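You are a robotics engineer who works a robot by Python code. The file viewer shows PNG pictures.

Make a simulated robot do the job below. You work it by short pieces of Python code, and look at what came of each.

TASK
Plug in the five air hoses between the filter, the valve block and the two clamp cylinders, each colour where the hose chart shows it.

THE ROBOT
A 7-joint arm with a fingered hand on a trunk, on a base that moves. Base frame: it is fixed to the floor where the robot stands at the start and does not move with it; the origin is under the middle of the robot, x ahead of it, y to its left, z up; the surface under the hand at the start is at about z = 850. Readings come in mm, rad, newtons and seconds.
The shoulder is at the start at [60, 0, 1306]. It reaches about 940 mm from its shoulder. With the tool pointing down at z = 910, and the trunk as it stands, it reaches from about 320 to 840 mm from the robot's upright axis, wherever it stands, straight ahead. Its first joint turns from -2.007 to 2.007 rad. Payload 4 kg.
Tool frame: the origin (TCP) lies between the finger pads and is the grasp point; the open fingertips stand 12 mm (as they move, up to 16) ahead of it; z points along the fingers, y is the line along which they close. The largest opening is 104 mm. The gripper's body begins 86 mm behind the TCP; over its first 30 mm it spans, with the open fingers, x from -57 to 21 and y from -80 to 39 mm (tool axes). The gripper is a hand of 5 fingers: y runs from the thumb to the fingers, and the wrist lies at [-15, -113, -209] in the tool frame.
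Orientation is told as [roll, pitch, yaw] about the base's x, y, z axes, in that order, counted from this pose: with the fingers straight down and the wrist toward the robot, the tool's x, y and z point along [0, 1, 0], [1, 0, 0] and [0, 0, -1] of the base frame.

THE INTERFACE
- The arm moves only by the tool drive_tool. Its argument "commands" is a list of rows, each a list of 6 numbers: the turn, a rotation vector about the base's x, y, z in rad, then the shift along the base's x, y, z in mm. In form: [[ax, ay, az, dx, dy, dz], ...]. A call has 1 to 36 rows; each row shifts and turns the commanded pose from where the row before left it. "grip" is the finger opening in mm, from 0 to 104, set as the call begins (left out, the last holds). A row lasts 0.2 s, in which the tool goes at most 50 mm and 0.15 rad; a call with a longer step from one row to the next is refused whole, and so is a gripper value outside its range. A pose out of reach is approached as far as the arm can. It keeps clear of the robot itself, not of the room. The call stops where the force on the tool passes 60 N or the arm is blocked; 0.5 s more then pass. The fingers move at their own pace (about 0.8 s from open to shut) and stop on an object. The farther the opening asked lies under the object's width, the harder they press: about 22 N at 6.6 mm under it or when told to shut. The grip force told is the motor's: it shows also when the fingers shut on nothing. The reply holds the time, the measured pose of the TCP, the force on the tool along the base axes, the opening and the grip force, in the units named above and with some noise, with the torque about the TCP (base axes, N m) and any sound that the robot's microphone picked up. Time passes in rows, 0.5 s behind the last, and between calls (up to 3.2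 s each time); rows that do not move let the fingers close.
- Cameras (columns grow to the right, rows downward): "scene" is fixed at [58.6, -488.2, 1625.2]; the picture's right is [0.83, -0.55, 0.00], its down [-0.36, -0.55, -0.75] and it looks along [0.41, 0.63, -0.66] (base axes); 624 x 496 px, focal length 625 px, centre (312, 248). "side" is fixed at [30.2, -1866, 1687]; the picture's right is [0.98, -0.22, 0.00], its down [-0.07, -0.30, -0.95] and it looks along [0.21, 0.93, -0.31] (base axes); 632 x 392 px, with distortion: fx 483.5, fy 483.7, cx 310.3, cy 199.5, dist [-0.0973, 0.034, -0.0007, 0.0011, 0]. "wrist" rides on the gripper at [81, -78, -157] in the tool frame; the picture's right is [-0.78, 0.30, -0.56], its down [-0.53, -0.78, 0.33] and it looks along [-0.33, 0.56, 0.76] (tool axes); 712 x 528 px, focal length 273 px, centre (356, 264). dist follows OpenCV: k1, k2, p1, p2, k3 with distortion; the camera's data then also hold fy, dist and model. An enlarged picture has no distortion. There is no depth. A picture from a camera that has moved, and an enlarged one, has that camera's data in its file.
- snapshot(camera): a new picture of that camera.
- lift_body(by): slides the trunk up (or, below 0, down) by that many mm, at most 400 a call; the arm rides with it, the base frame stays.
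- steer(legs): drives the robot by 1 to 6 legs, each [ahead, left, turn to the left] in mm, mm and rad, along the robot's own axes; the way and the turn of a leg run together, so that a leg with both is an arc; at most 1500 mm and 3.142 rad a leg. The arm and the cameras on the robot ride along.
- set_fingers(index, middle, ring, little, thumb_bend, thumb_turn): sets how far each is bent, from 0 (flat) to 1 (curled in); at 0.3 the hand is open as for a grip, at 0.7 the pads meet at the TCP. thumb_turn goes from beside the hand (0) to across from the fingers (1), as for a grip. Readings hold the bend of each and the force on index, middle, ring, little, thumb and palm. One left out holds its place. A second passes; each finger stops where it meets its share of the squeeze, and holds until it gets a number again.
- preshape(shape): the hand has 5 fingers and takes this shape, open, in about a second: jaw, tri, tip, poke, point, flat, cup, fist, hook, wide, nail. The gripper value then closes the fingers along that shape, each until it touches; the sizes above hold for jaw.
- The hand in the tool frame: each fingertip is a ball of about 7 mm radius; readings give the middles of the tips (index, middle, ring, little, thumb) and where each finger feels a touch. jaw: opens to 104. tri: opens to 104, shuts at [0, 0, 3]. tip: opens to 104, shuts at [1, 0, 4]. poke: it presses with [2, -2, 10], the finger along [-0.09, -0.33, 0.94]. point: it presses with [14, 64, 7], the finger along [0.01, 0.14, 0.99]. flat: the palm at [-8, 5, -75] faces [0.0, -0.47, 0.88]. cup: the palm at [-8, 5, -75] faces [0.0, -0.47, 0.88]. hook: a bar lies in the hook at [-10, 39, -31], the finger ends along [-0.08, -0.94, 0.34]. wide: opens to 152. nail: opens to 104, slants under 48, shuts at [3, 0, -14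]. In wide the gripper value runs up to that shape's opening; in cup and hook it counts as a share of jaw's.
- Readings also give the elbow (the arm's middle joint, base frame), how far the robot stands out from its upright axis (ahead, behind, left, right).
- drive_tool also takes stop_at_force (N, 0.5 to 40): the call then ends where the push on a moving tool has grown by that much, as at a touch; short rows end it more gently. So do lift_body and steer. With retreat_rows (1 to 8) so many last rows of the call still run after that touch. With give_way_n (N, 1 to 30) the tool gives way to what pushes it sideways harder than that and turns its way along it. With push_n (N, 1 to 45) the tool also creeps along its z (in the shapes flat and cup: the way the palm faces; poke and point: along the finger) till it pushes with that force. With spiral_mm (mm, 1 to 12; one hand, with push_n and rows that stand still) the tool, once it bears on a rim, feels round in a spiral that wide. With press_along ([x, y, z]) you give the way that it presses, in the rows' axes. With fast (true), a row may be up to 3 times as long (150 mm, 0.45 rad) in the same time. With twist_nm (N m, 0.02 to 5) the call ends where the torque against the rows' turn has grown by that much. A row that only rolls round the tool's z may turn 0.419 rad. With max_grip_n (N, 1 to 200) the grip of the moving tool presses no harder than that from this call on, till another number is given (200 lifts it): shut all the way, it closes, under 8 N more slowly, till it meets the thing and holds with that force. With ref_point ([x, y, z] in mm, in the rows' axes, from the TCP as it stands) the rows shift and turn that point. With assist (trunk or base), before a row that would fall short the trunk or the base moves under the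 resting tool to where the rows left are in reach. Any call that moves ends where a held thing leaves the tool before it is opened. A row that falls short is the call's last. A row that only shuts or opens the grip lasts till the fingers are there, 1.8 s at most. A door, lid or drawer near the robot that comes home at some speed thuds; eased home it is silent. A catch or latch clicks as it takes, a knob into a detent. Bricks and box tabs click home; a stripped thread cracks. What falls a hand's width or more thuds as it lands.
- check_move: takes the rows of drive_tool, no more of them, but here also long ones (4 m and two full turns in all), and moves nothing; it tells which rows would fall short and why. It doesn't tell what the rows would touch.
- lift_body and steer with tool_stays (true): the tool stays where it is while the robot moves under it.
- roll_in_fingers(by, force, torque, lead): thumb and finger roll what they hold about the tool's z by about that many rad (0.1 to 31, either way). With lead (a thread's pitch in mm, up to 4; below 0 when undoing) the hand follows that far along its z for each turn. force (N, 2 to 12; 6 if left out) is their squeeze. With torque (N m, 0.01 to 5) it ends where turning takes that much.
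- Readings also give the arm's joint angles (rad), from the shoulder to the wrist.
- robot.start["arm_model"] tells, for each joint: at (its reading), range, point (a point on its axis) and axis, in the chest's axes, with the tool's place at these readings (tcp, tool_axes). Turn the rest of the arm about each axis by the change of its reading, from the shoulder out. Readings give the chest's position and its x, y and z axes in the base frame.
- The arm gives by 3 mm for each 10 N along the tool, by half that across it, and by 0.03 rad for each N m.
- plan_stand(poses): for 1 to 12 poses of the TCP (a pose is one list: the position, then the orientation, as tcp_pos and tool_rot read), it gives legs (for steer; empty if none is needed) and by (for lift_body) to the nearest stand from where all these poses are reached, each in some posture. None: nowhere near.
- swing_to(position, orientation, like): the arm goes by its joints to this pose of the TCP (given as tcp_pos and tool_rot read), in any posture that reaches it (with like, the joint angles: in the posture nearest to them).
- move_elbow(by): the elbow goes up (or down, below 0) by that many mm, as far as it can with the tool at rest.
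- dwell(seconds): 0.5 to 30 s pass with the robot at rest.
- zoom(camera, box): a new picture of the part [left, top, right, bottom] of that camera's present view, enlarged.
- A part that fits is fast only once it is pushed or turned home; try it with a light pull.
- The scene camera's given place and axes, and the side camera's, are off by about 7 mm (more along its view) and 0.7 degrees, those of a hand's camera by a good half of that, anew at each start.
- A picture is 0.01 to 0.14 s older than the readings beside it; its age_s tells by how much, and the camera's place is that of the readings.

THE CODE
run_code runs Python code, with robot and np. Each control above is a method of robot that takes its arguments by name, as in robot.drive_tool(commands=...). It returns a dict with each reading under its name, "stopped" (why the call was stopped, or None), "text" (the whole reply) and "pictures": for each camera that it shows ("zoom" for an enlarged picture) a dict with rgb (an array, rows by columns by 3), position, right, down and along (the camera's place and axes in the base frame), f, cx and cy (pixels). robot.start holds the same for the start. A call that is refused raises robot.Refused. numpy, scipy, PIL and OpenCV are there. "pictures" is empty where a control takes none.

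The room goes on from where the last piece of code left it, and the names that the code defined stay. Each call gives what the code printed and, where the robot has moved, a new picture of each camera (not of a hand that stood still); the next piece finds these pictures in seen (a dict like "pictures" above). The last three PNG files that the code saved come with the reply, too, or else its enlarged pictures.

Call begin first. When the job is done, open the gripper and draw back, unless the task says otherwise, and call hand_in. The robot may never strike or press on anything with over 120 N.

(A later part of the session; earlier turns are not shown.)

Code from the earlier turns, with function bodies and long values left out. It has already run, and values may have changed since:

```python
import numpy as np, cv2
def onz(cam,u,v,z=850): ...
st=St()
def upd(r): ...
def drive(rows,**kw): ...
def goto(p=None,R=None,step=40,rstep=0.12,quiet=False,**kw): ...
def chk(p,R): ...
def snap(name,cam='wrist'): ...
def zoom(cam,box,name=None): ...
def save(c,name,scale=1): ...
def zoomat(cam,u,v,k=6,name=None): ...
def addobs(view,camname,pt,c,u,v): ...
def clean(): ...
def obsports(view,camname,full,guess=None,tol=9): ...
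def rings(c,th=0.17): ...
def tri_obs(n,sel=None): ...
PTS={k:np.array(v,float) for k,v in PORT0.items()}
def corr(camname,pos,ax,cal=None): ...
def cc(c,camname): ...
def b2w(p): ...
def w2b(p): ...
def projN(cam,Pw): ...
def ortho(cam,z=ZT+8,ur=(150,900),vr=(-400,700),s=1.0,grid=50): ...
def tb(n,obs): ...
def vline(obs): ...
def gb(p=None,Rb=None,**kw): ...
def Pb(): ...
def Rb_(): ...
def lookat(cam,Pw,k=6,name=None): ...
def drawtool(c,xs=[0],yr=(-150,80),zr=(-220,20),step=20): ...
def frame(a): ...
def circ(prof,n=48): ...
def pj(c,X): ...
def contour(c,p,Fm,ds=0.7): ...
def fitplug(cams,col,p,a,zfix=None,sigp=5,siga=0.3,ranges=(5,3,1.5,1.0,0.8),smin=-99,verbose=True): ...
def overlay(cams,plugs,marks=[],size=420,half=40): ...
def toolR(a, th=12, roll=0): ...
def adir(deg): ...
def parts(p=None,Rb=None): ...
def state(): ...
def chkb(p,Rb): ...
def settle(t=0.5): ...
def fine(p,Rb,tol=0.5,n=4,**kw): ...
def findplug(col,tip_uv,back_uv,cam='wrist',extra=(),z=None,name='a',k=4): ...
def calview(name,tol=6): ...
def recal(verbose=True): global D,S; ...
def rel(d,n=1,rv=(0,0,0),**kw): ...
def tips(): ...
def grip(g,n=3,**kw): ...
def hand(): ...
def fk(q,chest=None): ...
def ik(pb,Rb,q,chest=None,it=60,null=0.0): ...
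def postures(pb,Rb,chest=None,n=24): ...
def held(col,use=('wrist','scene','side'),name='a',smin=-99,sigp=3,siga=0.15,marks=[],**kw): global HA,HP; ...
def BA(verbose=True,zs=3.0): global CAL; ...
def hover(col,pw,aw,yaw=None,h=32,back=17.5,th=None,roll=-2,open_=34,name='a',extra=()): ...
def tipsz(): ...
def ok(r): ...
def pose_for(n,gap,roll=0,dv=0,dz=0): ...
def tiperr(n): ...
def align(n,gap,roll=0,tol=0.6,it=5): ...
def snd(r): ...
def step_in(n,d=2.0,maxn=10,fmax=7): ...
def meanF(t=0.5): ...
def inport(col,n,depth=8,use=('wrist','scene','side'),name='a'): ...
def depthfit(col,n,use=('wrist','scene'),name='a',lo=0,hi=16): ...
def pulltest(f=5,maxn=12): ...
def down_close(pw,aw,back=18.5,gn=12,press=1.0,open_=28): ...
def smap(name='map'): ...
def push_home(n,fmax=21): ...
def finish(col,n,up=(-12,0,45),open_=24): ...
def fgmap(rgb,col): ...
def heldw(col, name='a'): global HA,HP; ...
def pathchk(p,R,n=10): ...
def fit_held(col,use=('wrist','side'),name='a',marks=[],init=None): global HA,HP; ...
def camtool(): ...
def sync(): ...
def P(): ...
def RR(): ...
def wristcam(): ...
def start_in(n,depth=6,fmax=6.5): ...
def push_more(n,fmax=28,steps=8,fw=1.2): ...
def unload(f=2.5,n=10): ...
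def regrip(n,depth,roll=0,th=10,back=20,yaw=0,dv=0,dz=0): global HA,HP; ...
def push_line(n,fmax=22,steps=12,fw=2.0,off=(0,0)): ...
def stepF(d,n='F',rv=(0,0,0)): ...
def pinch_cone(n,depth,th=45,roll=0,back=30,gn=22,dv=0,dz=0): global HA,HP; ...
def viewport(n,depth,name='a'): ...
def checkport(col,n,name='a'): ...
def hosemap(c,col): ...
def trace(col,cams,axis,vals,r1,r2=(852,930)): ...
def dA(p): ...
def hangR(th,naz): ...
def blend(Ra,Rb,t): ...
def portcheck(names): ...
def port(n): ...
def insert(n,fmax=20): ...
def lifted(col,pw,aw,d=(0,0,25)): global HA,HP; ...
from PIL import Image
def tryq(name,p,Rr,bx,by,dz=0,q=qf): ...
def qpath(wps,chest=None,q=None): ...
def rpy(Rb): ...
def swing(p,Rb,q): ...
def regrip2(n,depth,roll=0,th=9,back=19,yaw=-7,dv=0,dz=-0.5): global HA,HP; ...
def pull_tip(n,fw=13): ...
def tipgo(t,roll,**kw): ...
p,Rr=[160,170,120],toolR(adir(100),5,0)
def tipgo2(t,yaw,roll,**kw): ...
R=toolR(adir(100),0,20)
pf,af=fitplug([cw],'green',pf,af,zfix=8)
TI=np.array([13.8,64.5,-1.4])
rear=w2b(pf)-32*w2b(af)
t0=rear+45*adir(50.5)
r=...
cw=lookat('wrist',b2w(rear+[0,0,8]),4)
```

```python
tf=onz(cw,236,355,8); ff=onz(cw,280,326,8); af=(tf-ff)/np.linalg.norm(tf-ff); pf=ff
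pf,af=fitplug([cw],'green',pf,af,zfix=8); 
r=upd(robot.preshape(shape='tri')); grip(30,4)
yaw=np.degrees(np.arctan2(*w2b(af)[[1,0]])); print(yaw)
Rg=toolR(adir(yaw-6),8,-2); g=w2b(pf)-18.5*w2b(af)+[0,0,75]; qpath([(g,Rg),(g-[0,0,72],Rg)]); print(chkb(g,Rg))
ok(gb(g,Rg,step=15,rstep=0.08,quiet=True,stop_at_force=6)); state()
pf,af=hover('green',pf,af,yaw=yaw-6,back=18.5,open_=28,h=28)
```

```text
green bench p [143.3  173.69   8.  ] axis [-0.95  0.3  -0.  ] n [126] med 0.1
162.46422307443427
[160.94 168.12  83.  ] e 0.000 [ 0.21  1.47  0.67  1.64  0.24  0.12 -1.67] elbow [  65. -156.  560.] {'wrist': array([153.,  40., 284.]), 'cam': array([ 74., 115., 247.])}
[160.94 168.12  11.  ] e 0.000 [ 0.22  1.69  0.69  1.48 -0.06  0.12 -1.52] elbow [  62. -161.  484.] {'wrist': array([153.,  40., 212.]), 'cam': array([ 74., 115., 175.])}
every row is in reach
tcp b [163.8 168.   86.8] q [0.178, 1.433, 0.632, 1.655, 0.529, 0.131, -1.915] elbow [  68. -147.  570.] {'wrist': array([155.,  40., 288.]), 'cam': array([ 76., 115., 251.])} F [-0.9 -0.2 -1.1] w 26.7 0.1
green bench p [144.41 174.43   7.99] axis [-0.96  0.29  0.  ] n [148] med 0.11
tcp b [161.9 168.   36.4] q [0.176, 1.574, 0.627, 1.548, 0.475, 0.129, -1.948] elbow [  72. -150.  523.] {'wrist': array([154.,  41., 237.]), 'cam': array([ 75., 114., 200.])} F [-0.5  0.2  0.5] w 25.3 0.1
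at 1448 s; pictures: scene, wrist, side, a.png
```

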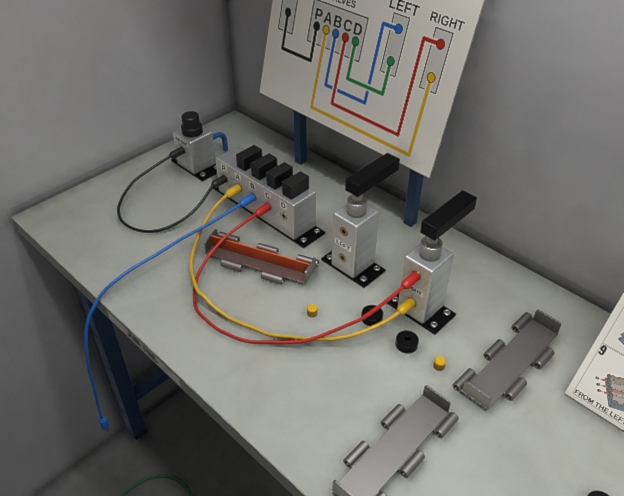

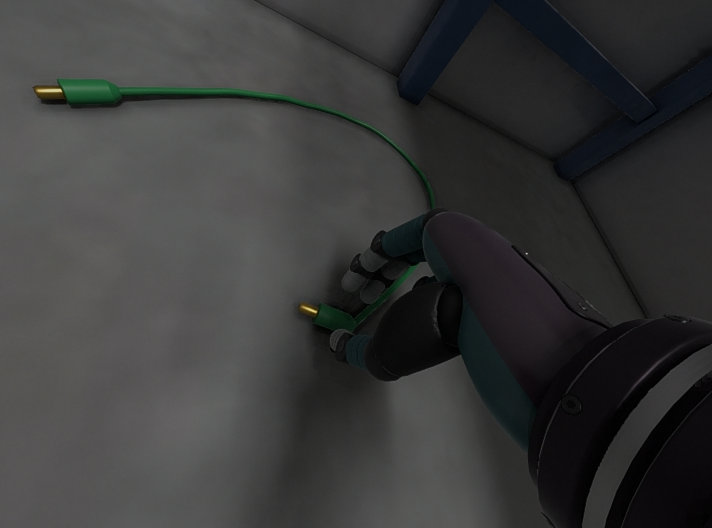

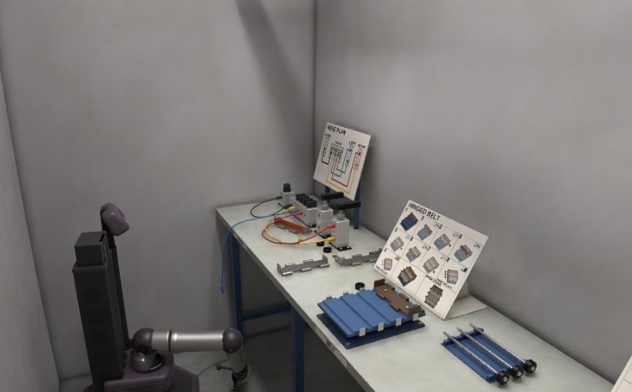

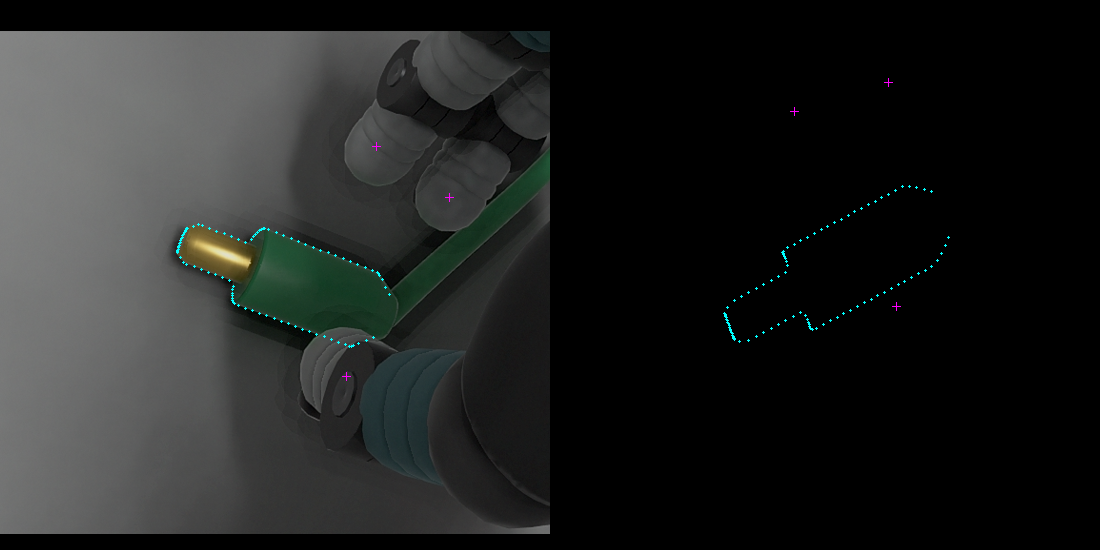

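```python
Rg=toolR(adir(yaw-4),6,-3); g=w2b(pf)-17.5*w2b(af)
ok(gb([g[0],g[1],19],Rg,step=4,rstep=0.03,quiet=True,stop_at_force=3)); settle()
for i in range(4):
    e=g-Pb(); e[2]=0
    if np.linalg.norm(e)<1.0: break
    rel(e*0.7); settle()
for i in range(14):
    r=rel([0,0,-1.0]); F=meanF(); ff=st.r['finger forces']
    if max(ff)>0.8 or F[2]>1.2: break
print(i,Pb(),g,tipsz(),ff,F)
rel([0,0,-0.7]); print(meanF(),st.r['finger forces'])
cw=lookat('wrist',pf-8*af,4); p2,a2=fitplug([cw],'green',pf,af,zfix=8); print('in tool',RR().T@(p2-P()),RR().T@a2)
save(overlay([cw],[(p2,a2)],tips(),size=600,half=45),'a')
```

```text
5 [161.   168.74  12.55] [161.14 169.32   7.99] [10.1  8.8  8.7] [0.1, 0.0, 0.0, 0.1, 2.9, 0.0] [-0.78  0.21  1.66]
[-1.19  0.78  4.31] [0.1, 0.1, 0.0, 0.0, 4.3, 0.0]
green bench p [144.21 173.49   7.99] axis [-0.96  0.28  0.  ] n [162] med 0.13
in tool [17.58 -1.86  5.98] [ 0.99 -0.1   0.1 ]
at 1458 s; pictures: scene, wrist, side, a.png
```

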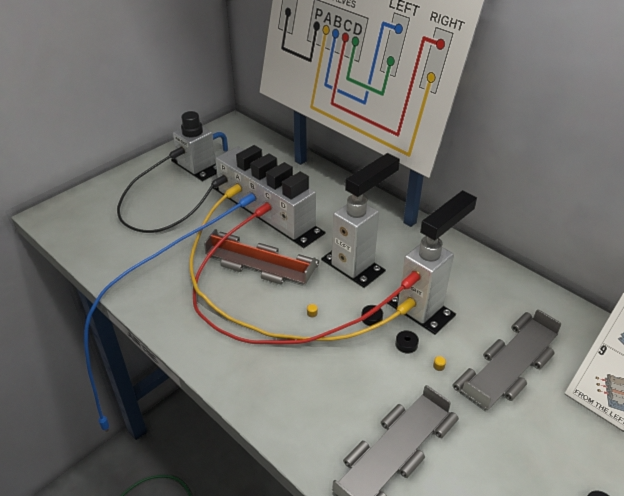

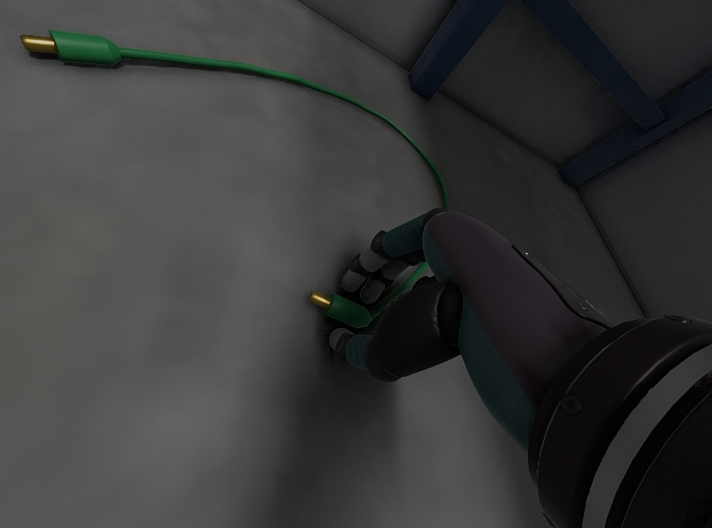

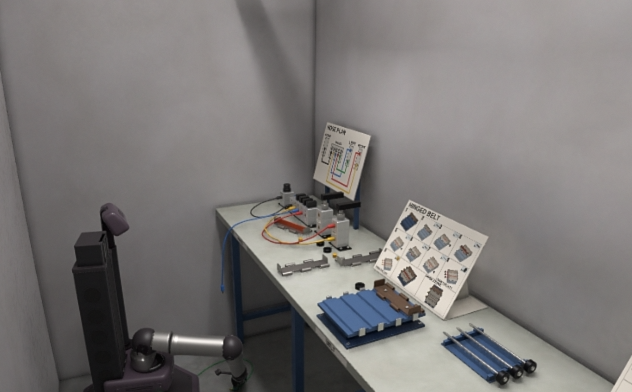

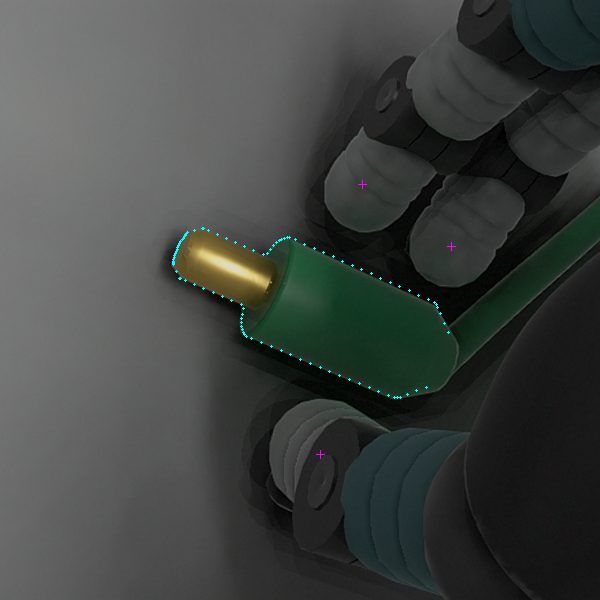

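```python
ab=w2b(af)
r=drive([list(map(float,np.r_[b2w(ab*np.radians(1.3)),0,0,0.25]))]*2+[[0.]*6]*2); print(meanF(),st.r['finger forces'],tipsz())
for i in range(4):
    ff=st.r['finger forces']
    if ff[4]>1.2: rel([0,0,0.6])
    elif max(ff)<0.4: rel([0,0,-0.5])
    else: break
    print(meanF(),st.r['finger forces'],tipsz())
grip(0,5,max_grip_n=12); hand(); print(meanF(),tipsz())
```

```text
[ 0.83 -0.39  0.16] [0.0, 0.4, 0.0, 0.1, 0.0, 0.0] [9.3 7.7 8.9]
w 9.1 g 12.1 ff [5.8, 5.5, 0.0, 0.0, 12.0, 0.0] tips [[8.5, 9.3, 3.8], [-7.9, 12.3, 4.0], [-0.1, -13.2, 2.9]] touch [[8.7, 4.5, 5.3], [-6.8, 8.2, 4.0], None, None, [-0.1, -9.3, 4.5]] []
[ 0.21 -0.61  0.76] [9.9 8.1 9.6]
at 1462 s; pictures: scene, wrist, side
```

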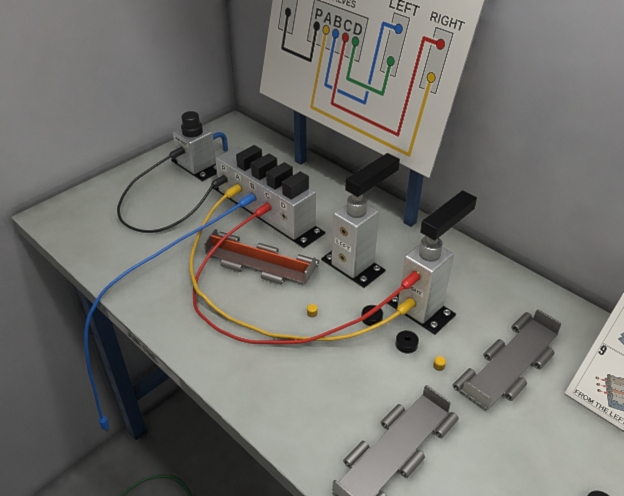

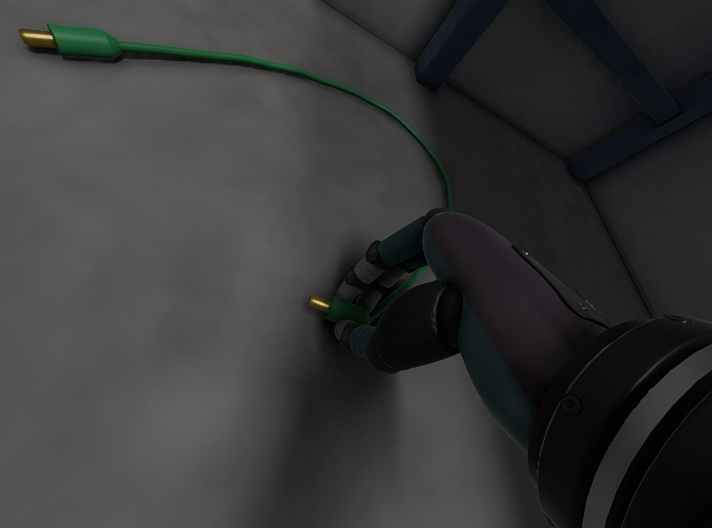

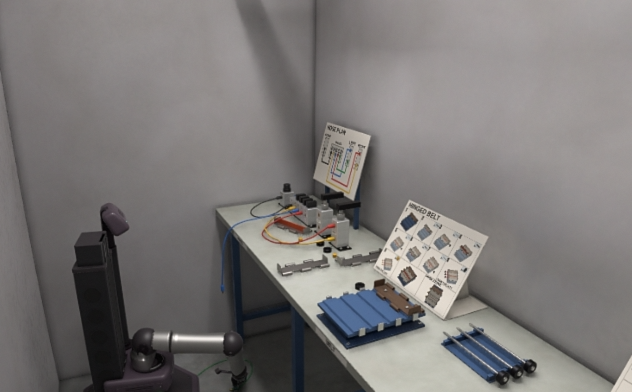

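```python
def touchdz(n=4):
    out=[]
    for i in range(n):
        upd(robot.drive_tool(commands=[[0.]*6])); ft=st.r['fingertips']; tc=st.r['touch']
        out.append([ (tc[k][2]-ft[k][2]) if tc[k] else np.nan for k in (0,1,4)])
    return np.nanmean(out,0).round(1)
for i in range(7):
    rel([0,0,-0.9]); F=meanF(); print(F.round(1),tipsz(),st.r['finger forces'])
    if F[2]>9: break
hand()
HP=np.array([17.6,-3,5.5]); HA=np.array([.99,-.1,.1])
ok(rel([0,0,30],6)); settle(); hand(); print(touchdz())
fit_held2('green',use=('wrist',),p0z=0.1,sp=0.03,name='')
p=P()+RR()@HP; a=RR()@HA; save(overlay([lookat('wrist',p-8*a,4)],[(p,a)],tips(),size=600,half=45),'a')
```

```text
[-0.4 -0.5  4.3] [9.7 7.1 9.3] [6.4, 6.9, 0.0, 0.0, 12.4, 0.0]
[0.5 0.7 6.3] [10.   8.1  9.6] [6.6, 8.0, 0.1, 0.1, 12.9, 0.0]
[ 1.5 -0.1  8.6] [9.8 8.2 9. ] [6.7, 9.0, 0.0, 0.0, 14.1, 0.0]
[-0.2 -2.4  9.8] [8.2 7.5 8.2] [6.8, 8.5, 0.0, 0.0, 14.7, 0.0]
w 9.3 g 11.8 ff [6.8, 8.5, 0.0, 0.0, 14.7, 0.0] tips [[9.1, 9.0, 4.7], [-9.2, 12.7, 3.6], [-1.0, -14.8, 3.2]] touch [[8.5, 5.0, 4.6], [-8.9, 8.3, 6.1], None, None, [0.7, -10.0, 4.4]] []
w 8.8 g 12.7 ff [6.1, 5.9, 0.0, 0.1, 12.0, 0.1] tips [[9.1, 9.0, 4.7], [-7.8, 12.4, 3.8], [-1.0, -14.8, 3.2]] touch [[7.7, 5.2, 5.1], [-6.0, 7.1, 4.0], None, None, [0.3, -9.7, 3.7]] []
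[0.1 0.3 0.7]
green in tool [17.25 -4.87  5.78] [ 0.99 -0.13  0.1 ] n [161] pin [ 0.   -2.05  3.4 ] [-17.6  -0.5   0.6]
at 1469 s; pictures: scene, wrist, side, a.png
```

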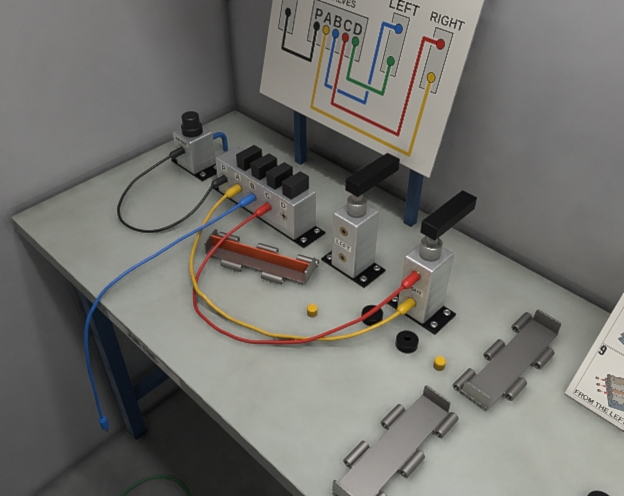

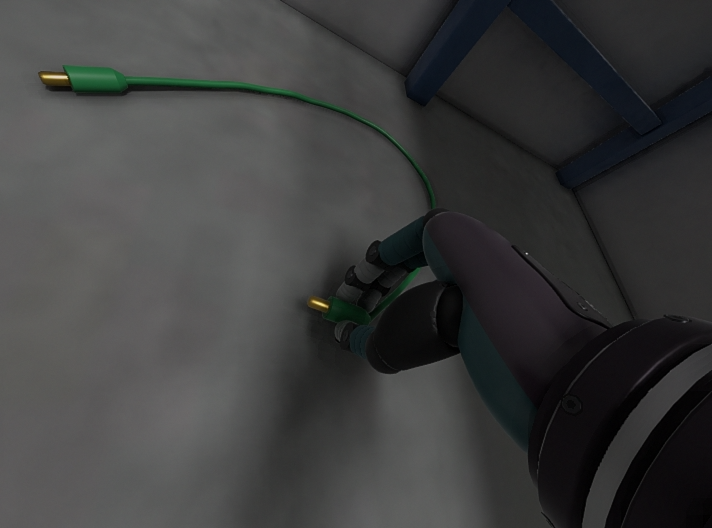

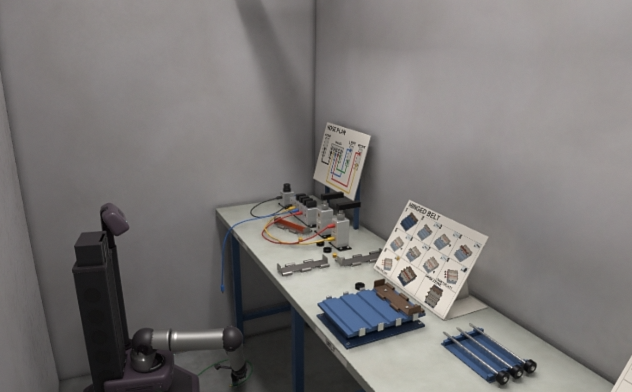

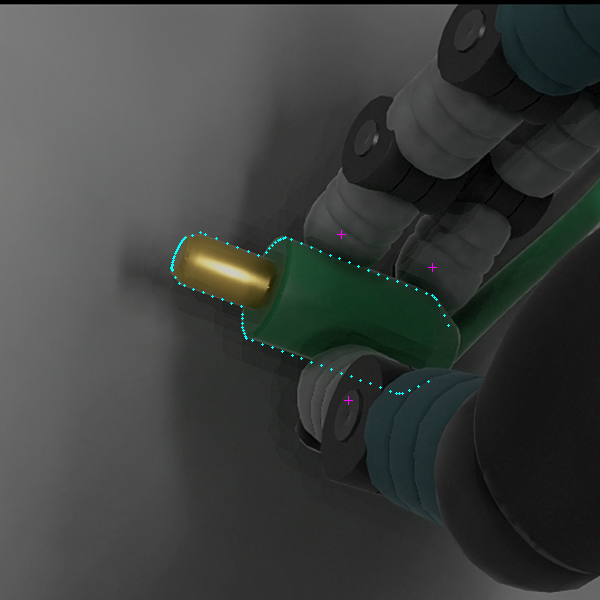

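```python
p,Rr=[120,120,200],toolR(adir(105),6); print(chkb(p,Rr))
ok(gb(p,Rr,step=14,rstep=0.07,quiet=True)); state(); hand()
r=upd(robot.lift_body(by=400)); print(r['stopped'],snd(r)); state(); hand()
if not r['stopped']:
    r=upd(robot.lift_body(by=380)); print(r['stopped'],snd(r)); state(); hand()
```

```text
every row is in reach
tcp b [121.3 120.3 198.9] q [0.583, 1.511, 1.094, 2.229, 0.604, -0.946, -1.531] elbow [  -8. -267.  549.] {'wrist': array([ 24.,  54., 406.]), 'cam': array([ 31., 161., 364.])} F [-0.6 -0.3  0.4] w 8.8 11.8
w 8.8 g 11.8 ff [5.9, 5.8, 0.0, 0.0, 11.7, 0.1] tips [[9.1, 9.0, 4.7], [-7.8, 12.4, 3.8], [-1.0, -14.8, 3.2]] touch [[8.6, 5.1, 4.8], [-6.6, 7.1, 3.9], None, None, [0.5, -9.6, 3.9]] []
None []
tcp b [120.1 120.  599.1] q [0.583, 1.494, 1.101, 2.236, 0.62, -0.944, -1.531] elbow [  -5. -267.  948.] {'wrist': array([ 22.,  55., 806.]), 'cam': array([ 29., 161., 764.])} F [-0.1 -0.6  0.1] w 8.8 11.7
w 8.8 g 11.7 ff [5.9, 5.8, 0.0, 0.1, 11.8, 0.0] tips [[9.1, 9.0, 4.7], [-7.8, 12.4, 3.8], [-1.0, -14.8, 3.2]] touch [[8.3, 4.9, 4.9], [-7.2, 7.0, 4.3], None, None, [-0.5, -9.9, 4.9]] []
None []
tcp b [121.2 120.2 979.3] q [0.581, 1.503, 1.096, 2.234, 0.609, -0.946, -1.527] elbow [  -7. -266. 1326.] {'wrist': array([  24.,   55., 1186.]), 'cam': array([  30.,  161., 1145.])} F [-0.1 -0.5 -0.1] w 8.8 12.6
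w 8.8 g 12.6 ff [5.9, 5.7, 0.0, 0.1, 11.6, 0.0] tips [[9.1, 9.0, 4.7], [-7.8, 12.4, 3.8], [-1.0, -14.8, 3.2]] touch [[7.8, 3.7, 4.6], [-7.2, 6.9, 4.2], None, None, [0.2, -10.6, 3.8]] []
at 1483 s; pictures: scene, wrist, side
```

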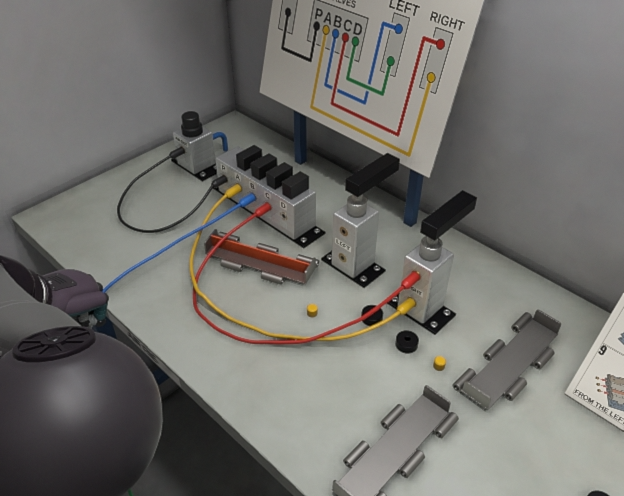

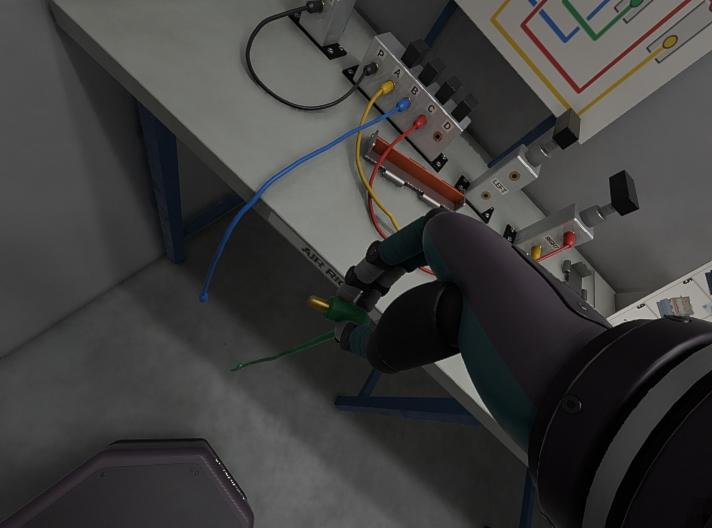

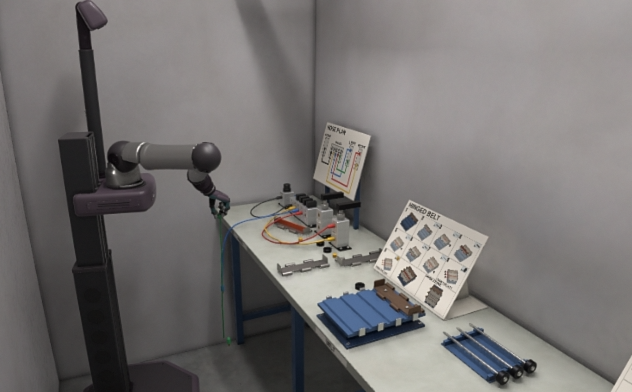

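```python
for p,y,t in (([170,70,990],60,6),([240,30,975],5,6)):
    t_=chkb(p,toolR(adir(y),t))
    if not t_.startswith('every'): print(t_); raise RuntimeError
    ok(gb(p,toolR(adir(y),t),step=14,rstep=0.08,quiet=True)); state()
d=b2w([180,0,0]); r=upd(robot.steer(legs=[[float(d[0]),float(d[1]),0]])); print(r['stopped'],r['robot x, y, heading']); ok(r); state(); hand()
d=b2w([125,25,0]); r=upd(robot.steer(legs=[[float(d[0]),float(d[1]),0]],tool_stays=True)); print(r['stopped'],r['robot x, y, heading']); ok(r)
ok(gb([440,22,945],toolR(adir(-5),6),step=10,quiet=True)); settle(); state(); hand()
portcheck(['LB','LT','D'])
fit_held2('green',use=('wrist','side'),p0z=0.1,sp=0.04)
```

```text
tcp b [169.1  71.1 990.1] q [0.48, 1.634, 1.22, 2.115, 0.702, -1.538, -1.014] elbow [  16. -239. 1289.] {'wrist': array([  52.,   98., 1196.]), 'cam': array([ 133.,  167., 1154.])} F [-0.2 -0.3 -0.5] w 8.8 12.3
tcp b [240.2  29.4 974.6] q [0.22, 1.588, 1.182, 1.592, 1.176, -1.719, -0.403] elbow [  66. -162. 1318.] {'wrist': array([ 193.,  137., 1182.]), 'cam': array([ 297.,  112., 1140.])} F [ 0.4 -0.4 -0.5] w 8.4 8.1
None [-126.6, -33.7, 0.005]
tcp b [421.2  32.4 974.7] q [0.22, 1.588, 1.183, 1.592, 1.176, -1.719, -0.407] elbow [ 242. -161. 1315.] {'wrist': array([ 374.,  140., 1182.]), 'cam': array([ 478.,  115., 1140.])} F [-0.6 -0.3  0.1] w 9.2 8.4
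w 9.2 g 8.4 ff [5.1, 4.0, 0.0, 0.0, 9.2, 0.0] tips [[7.9, 9.5, 4.2], [-9.0, 11.8, 4.3], [-1.0, -14.8, 3.2]] touch [[8.0, 5.0, 5.0], [-7.1, 6.9, 5.6], None, None, [0.2, -10.6, 4.5]] []
None [-10.5, 18.9, 0.009]
tcp b [439.4  20.2 944.7] q [0.318, 1.574, 1.035, 1.864, 1.255, -1.693, -0.035] elbow [ 352. -164. 1327.] {'wrist': array([ 413.,  135., 1152.]), 'cam': array([ 510.,   92., 1109.])} F [-1.2 -0.8  0. ] w 9.2 8.2
w 9.2 g 8.2 ff [4.6, 4.4, 0.0, 0.1, 9.0, 0.0] tips [[7.7, 9.0, 3.8], [-9.0, 11.8, 4.3], [-1.0, -14.8, 3.2]] touch [[8.5, 5.7, 5.2], [-6.9, 7.5, 5.3], None, None, [0.0, -10.5, 4.0]] []
LB seen minus model [ 0.4 -0.5  0.1]
LT seen minus model [ 0.5 -0.2 -0. ]
green in tool [16.47 -5.19  6.2 ] [ 0.98 -0.15  0.11] n [127, 48] pin [ 0.  -2.2  3.4] [-16.9  -0.4   1. ]
at 1502 s; pictures: scene, wrist, side, a.png
```

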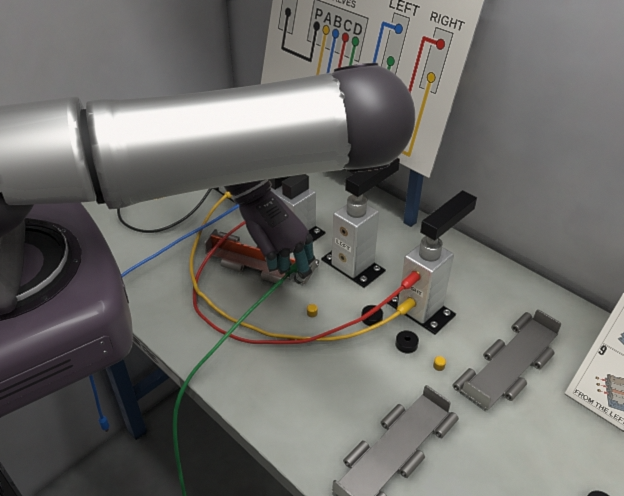

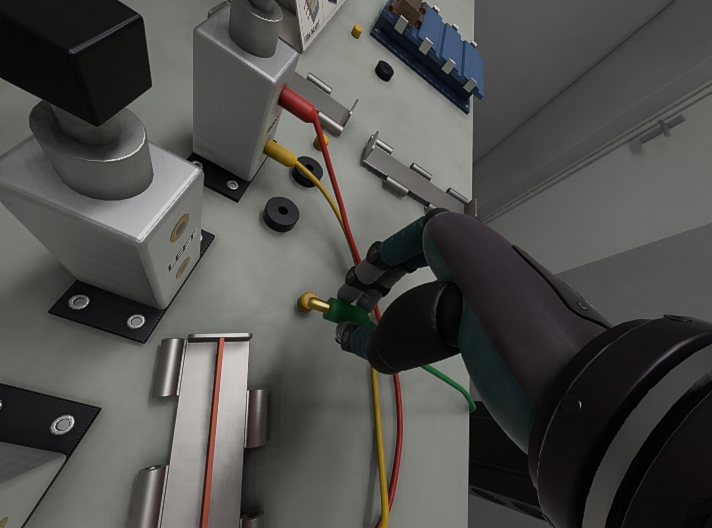

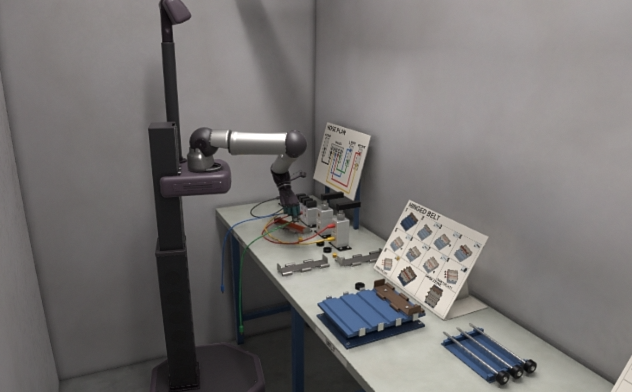

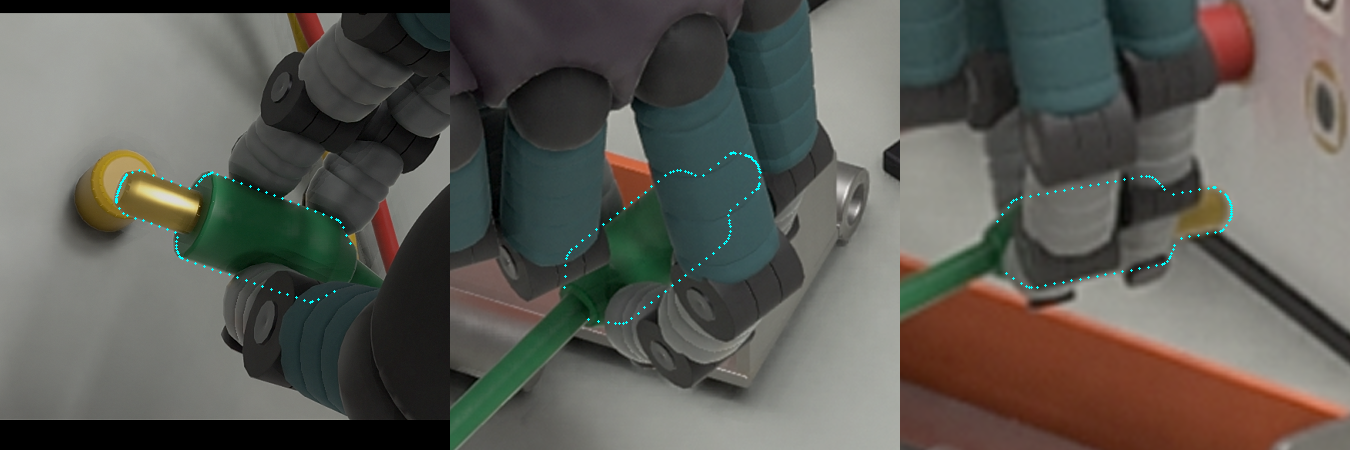

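```python
OFF=np.array([0.4,-0.4,0.1])
p,Rr=pose_for('LB',17,0,dz=25); ok(gb(p,Rr,step=10,quiet=True))
align('LB',17,0,tol=0.9,it=2); settle(); hand()
fit_held2('green',use=('wrist','side'),p0z=0.1,sp=0.04,marks=[PTS['LB']]); print(tiperr('LB'))
```

```text
aligned (array([-18.29,   2.7 ,  -0.64]), array([-0.2, -0.3])) 1
w 9.2 g 8.2 ff [4.7, 4.4, 0.0, 0.0, 9.0, 0.0] tips [[7.7, 9.0, 3.8], [-9.0, 11.8, 4.3], [-1.0, -14.8, 3.2]] touch [[8.0, 4.6, 4.9], [-7.0, 7.4, 4.8], None, None, [-0.2, -10.2, 4.0]] []
green in tool [17.12 -5.43  5.69] [ 0.98 -0.15  0.11] n [166, 48] pin [ 0.  -2.2  3.4] [-17.6  -0.6   0.4]
(array([-17.74,   2.93,   0.05]), array([-0.3, -0.2]))
at 1508 s; pictures: scene, wrist, side, a.png
```

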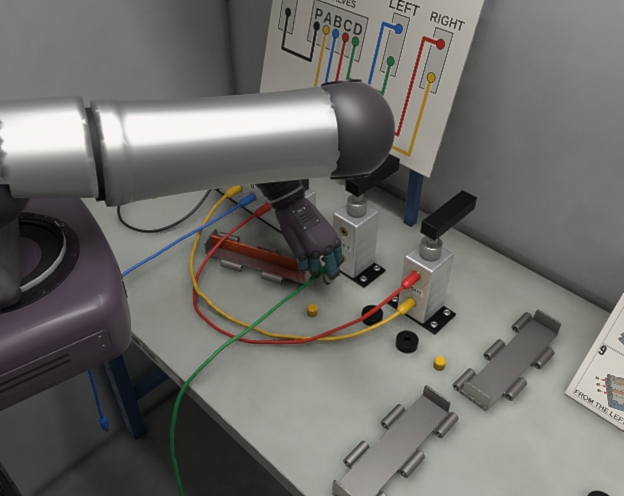

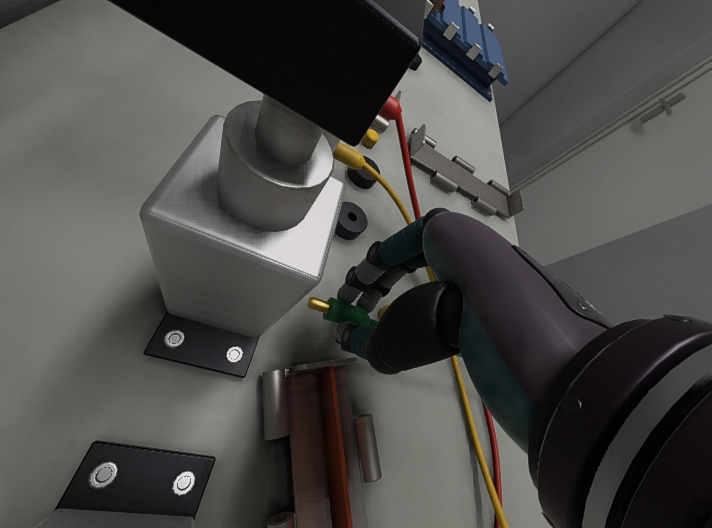

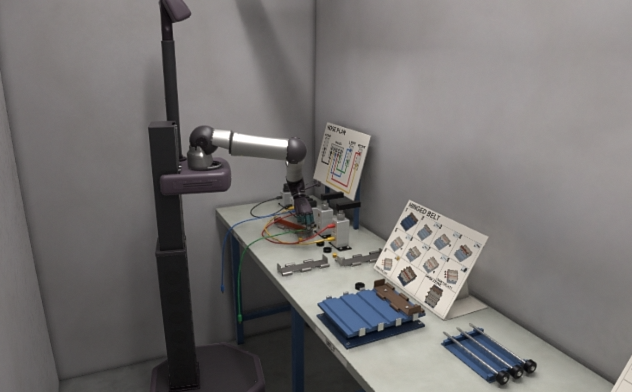

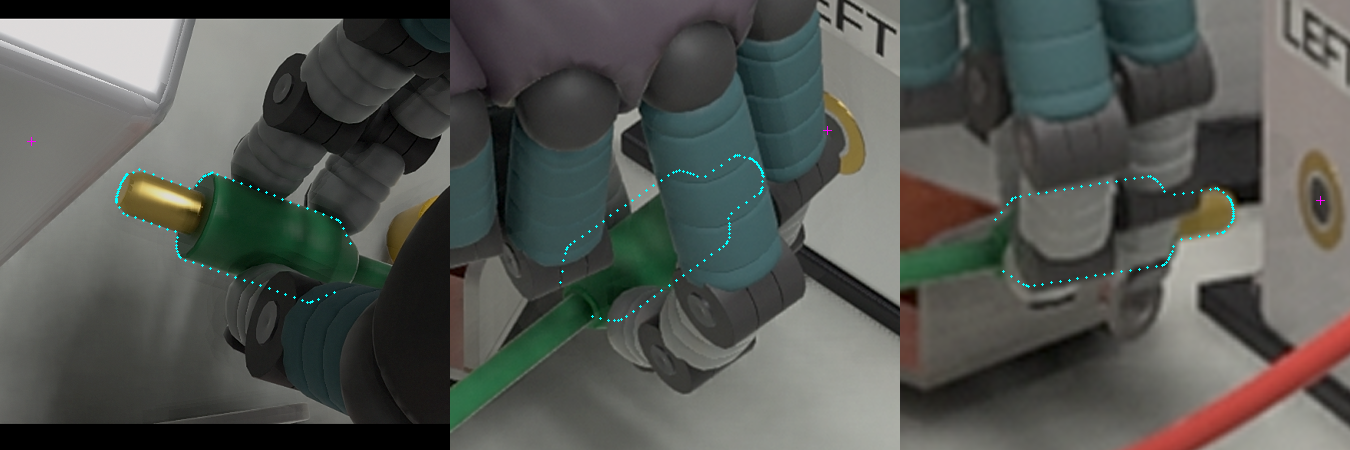

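```python
def tipavg(n,k=4):
    E=[]
    for i in range(k):
        upd(robot.drive_tool(commands=[[0.]*6])); E.append(tiperr(n)[0])
    return np.mean(E,0),np.std(E,0)
def approach(n,gap=3):
    e,s=tipavg(n); print(e,s)
    ok(rel([-gap-e[0],-e[1],-e[2]],4,stop_at_force=4))
    for i in range(2):
        e,s=tipavg(n); print(e,s)
        if np.hypot(e[1],e[2])<0.8: break
        rel([0,-e[1]*0.9,-e[2]*0.9])
    return e
e=approach('LB',4)
for i in range(14):
    F,s=stepF([1.6,0,0],'LB')
    if s or -F[0]>10.5 or st.r['stopped']: break
hand(); print(tipavg('LB')); viewport('LB',8)
```

```text
[-17.76   2.92  -0.04] [0.01 0.   0.01]
[-4.05 -3.2  -0.86] [0.01 0.04 0.04]
[-4.83 -0.03  0.8 ] [0.06 0.03 0.  ]
 d [1.6 0.  0. ] [-1.76 -0.18  0.06] F [-0.9  0.3 -0.2] T [ 0.    0.   -0.01] w 9.2 [4.7, 4.4, 9.0] tipx [7.7, -9.0, -1.0]  
 d [1.6 0.  0. ] [ 0.48  0.27 -0.31] F [-0.3  0.2 -0.1] T [ 0.01 -0.01  0.03] w 9.2 [4.7, 4.4, 9.0] tipx [7.7, -9.0, -1.0]  
 d [1.6 0.  0. ] [3.04 0.14 0.15] F [-1.  -0.5 -0.1] T [ 0.03  0.01 -0.05] w 9.3 [4.7, 4.6, 8.8] tipx [7.7, -9.0, -1.0]  
 d [1.6 0.  0. ] [2.58 0.03 0.72] F [-2.2 -0.8 -0.8] T [ 0.01 -0.01 -0.01] w 7.4 [6.4, 6.0, 11.3] tipx [9.7, -9.0, -0.8]  
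 d [1.6 0.  0. ] [ 3.93 -0.06  0.62] F [-3.3 -0.7  0.5] T [-0.03  0.01 -0.03] w 7.4 [7.3, 5.7, 11.7] tipx [9.4, -9.0, -0.8]  
 d [1.6 0.  0. ] [ 4.69  2.3  -0.21] F [-4.7 -1.2  0.6] T [-0.03 -0.03 -0.06] w 7.7 [8.2, 5.7, 11.6] tipx [8.1, -9.0, -0.8]  
 d [1.6 0.  0. ] [6.   0.7  0.53] F [-5.4 -1.3 -0.3] T [-0.02  0.05 -0.04] w 8.9 [6.6, 7.0, 11.8] tipx [8.0, -9.0, -1.8]  
 d [1.6 0.  0. ] [ 9.01 -0.5  -0.34] F [-4.8 -0.9 -0.4] T [ 0.04  0.03 -0.02] w 8.9 [6.3, 6.7, 11.9] tipx [8.0, -9.0, -1.8]  
 d [1.6 0.  0. ] [ 9.77  0.55 -0.75] F [-6.8 -0.6 -0.4] T [ 0.04  0.05 -0.01] w 8.9 [6.2, 6.7, 11.5] tipx [8.0, -9.0, -2.4]  
 d [1.6 0.  0. ] [10.1   2.48 -2.47] F [-10.1  -1.6   0.6] T [ 0.05  0.04 -0.05] w 8.8 [7.5, 7.1, 11.8] tipx [8.0, -10.4, -2.2]  
 d [1.6 0.  0. ] [10.31  0.76 -0.43] F [-11.3  -2.3   1. ] T [-0.06  0.02 -0.01] w 8.8 [7.9, 7.0, 11.6] tipx [8.0, -10.4, -2.2]  
w 8.8 g 11.6 ff [7.9, 7.0, 0.0, 0.0, 11.6, 0.1] tips [[8.0, 8.3, 4.3], [-10.4, 12.3, 3.6], [-2.2, -13.8, 2.9]] touch [[7.9, 4.6, 5.0], [-9.1, 7.9, 4.9], None, None, [-0.8, -9.1, 3.5]] []
(array([10.38,  0.8 , -0.37]), array([0.06, 0.11, 0.02]))
at 1528 s; pictures: scene, wrist, side, a.png
```

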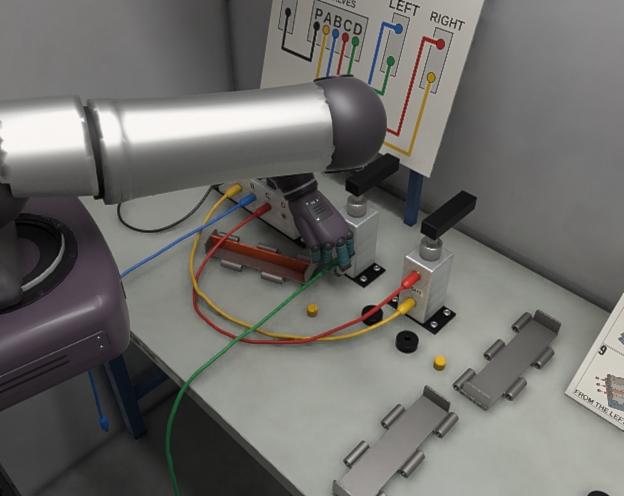

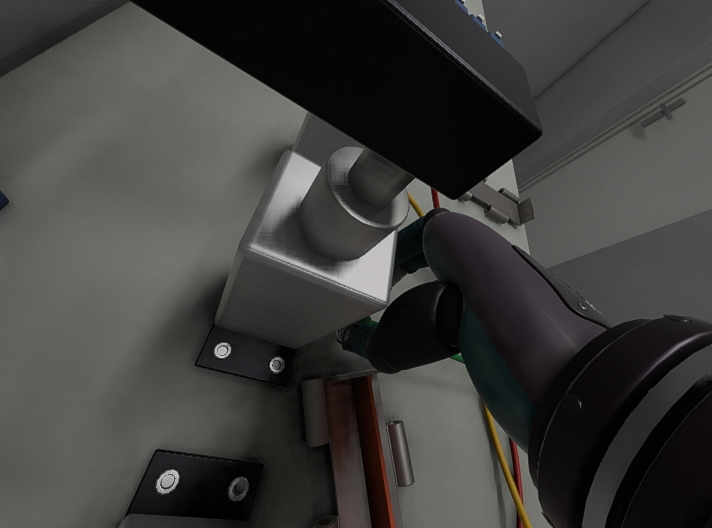

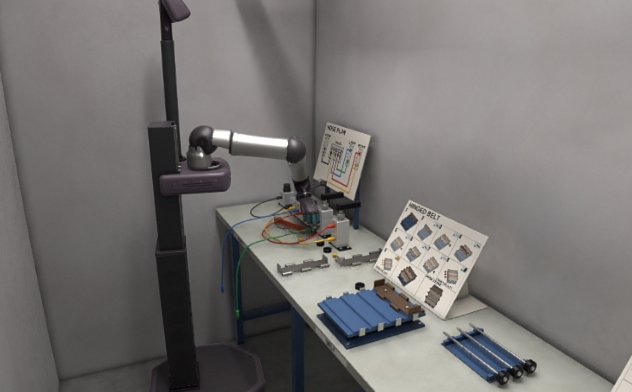

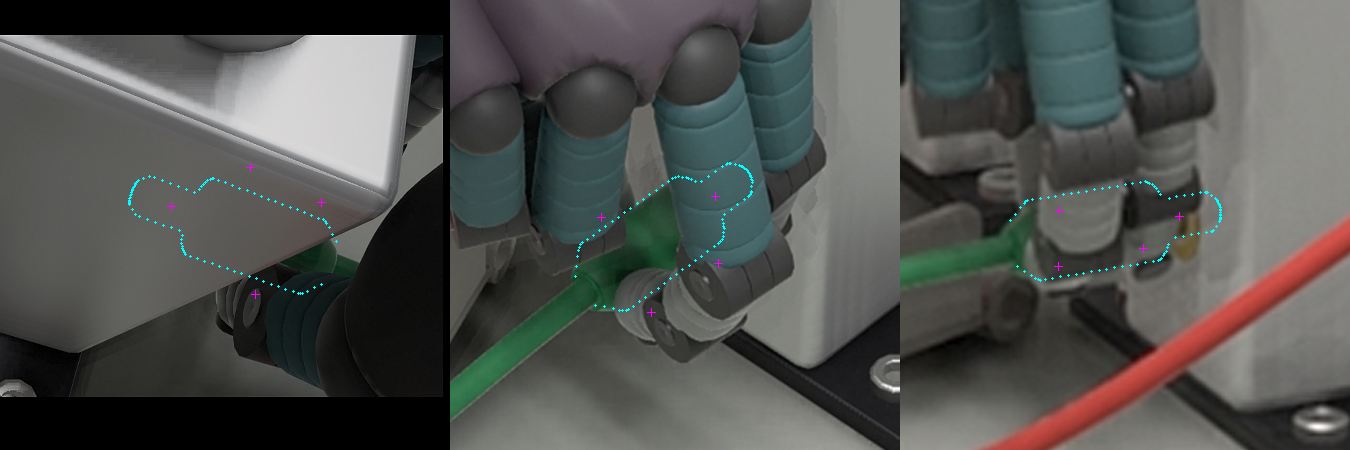

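```python
grip(0,3,max_grip_n=22); hand()
for i in range(8):
    F,s=stepF([1.6,0,0.1],'LB')
    if s or -F[0]>22 or st.r['stopped'] or st.r['fingertips'][4][0]<-5: break
print(s); hand()
```

```text
w 7.7 g 22.0 ff [13.1, 10.8, 0.1, 0.0, 21.6, 0.0] tips [[10.0, 8.7, 3.5], [-9.2, 11.8, 4.1], [-0.8, -13.5, 3.6]] touch [[9.3, 4.5, 4.4], [-7.9, 7.8, 4.3], None, None, [-0.8, -8.6, 3.4]] []
 d [1.6 0.  0.1] [12.82  3.01  1.12] F [-8.3 -0.4  2.8] T [ 0.03  0.03 -0.02] w 7.2 [11.6, 10.3, 20.4] tipx [6.6, -9.1, -3.3]  
 d [1.6 0.  0.1] [12.68  1.93  0.28] F [-11.7  -0.6   1.8] T [0.02 0.04 0.01] w 7.3 [11.3, 10.3, 20.0] tipx [6.6, -9.1, -3.3]  
 d [1.6 0.  0.1] [14.61  2.53  0.37] F [-14.9  -1.1   1.4] T [-0.04  0.06  0.01] w 7.2 [11.9, 10.3, 19.9] tipx [7.3, -9.1, -3.3]  
 d [1.6 0.  0.1] [15.51  0.9   1.02] F [-16.   -1.9   2.6] T [ 0.04 -0.13  0.1 ] w 6.6 [14.2, 9.1, 22.0] tipx [7.3, -9.5, -3.6]  
 d [1.6 0.  0.1] [16.52  0.66  0.87] F [-18.   -1.    2.2] T [-0.   -0.16  0.06] w 6.6 [13.3, 9.9, 22.5] tipx [8.7, -9.5, -3.7]  
 d [1.6 0.  0.1] [17.11  1.55  2.6 ] F [-20.2  -3.    1.5] T [-0.12 -0.36  0.01] w 6.9 [14.1, 11.4, 23.4] tipx [11.5, -10.3, -5.0]  
 d [1.6 0.  0.1] [16.12 -0.02  0.82] F [-23.5  -2.6   1.2] T [-0.13 -0.49  0.03] w 6.7 [17.1, 11.4, 25.3] tipx [11.5, -10.3, -5.0]  
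False
w 6.7 g 22.2 ff [17.1, 11.4, 0.1, 0.0, 25.3, 0.0] tips [[11.5, 8.0, 3.7], [-10.3, 12.3, 4.3], [-5.0, -12.7, 2.1]] touch [[11.0, 5.0, 5.8], [-10.1, 8.0, 3.9], None, None, [-5.1, -7.9, 4.2]] []
at 1537 s; pictures: scene, wrist, side
```

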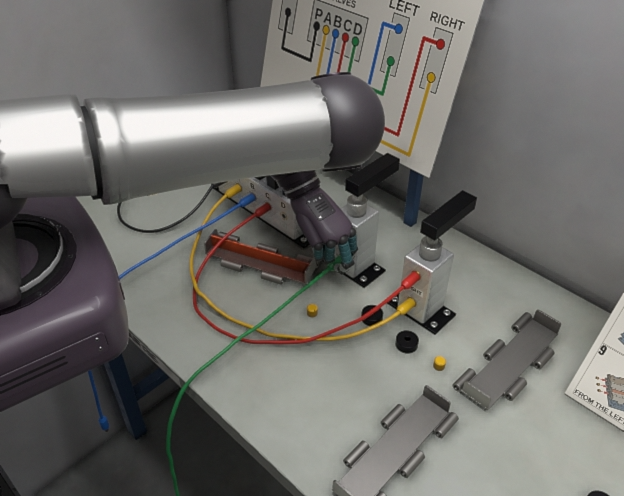

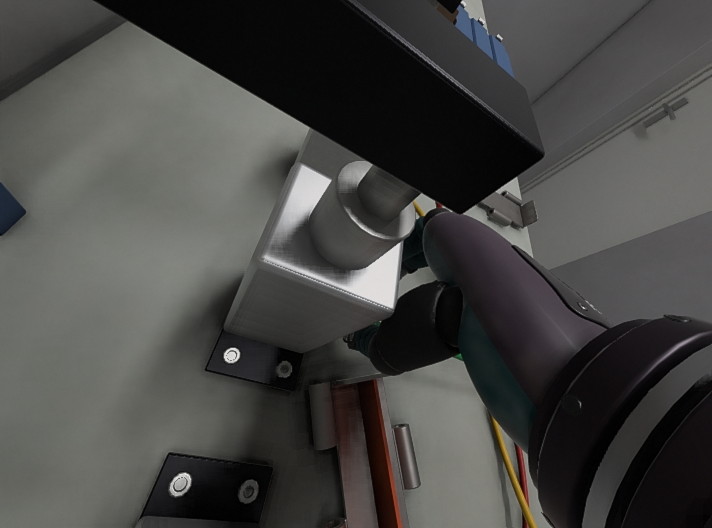

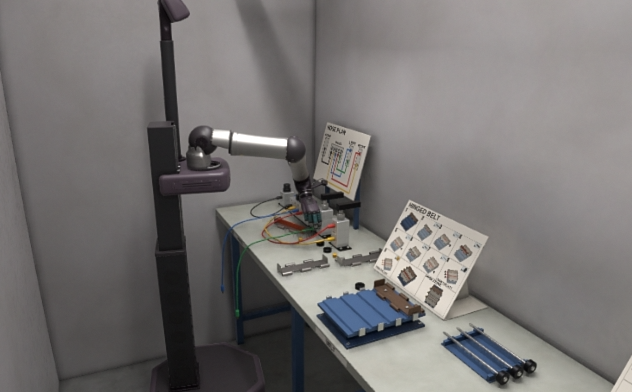

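```python
unload(); grip(24,3); ok(rel([-8,0,4],3,stop_at_force=4)); ok(rel([-14,0,42],6,stop_at_force=5)); ok(rel([-35,0,10],4))
r=upd(robot.preshape(shape='tip')); grip(26,3); settle(); state()
d=depthfit('green','LB',use=('wrist','scene','side'),lo=4)
```

```text
unloaded [-0.74 -1.35 -0.16] [540.13  18.02 897.11]
tcp b [481.6  18.9 953.9] q [0.284, 1.567, 1.073, 1.714, 1.304, -1.707, -0.103] elbow [ 361. -154. 1330.] {'wrist': array([ 462.,  137., 1159.]), 'cam': array([ 557.,   87., 1118.])} F [ 0.2 -0.  -0.8] w 22.6 0.0
depth {'wrist': (9.5, 13.2), 'scene': (9.5, 13.0), 'side': (8.5, 12.0)}
at 1551 s; pictures: scene, wrist, side, a.png
```

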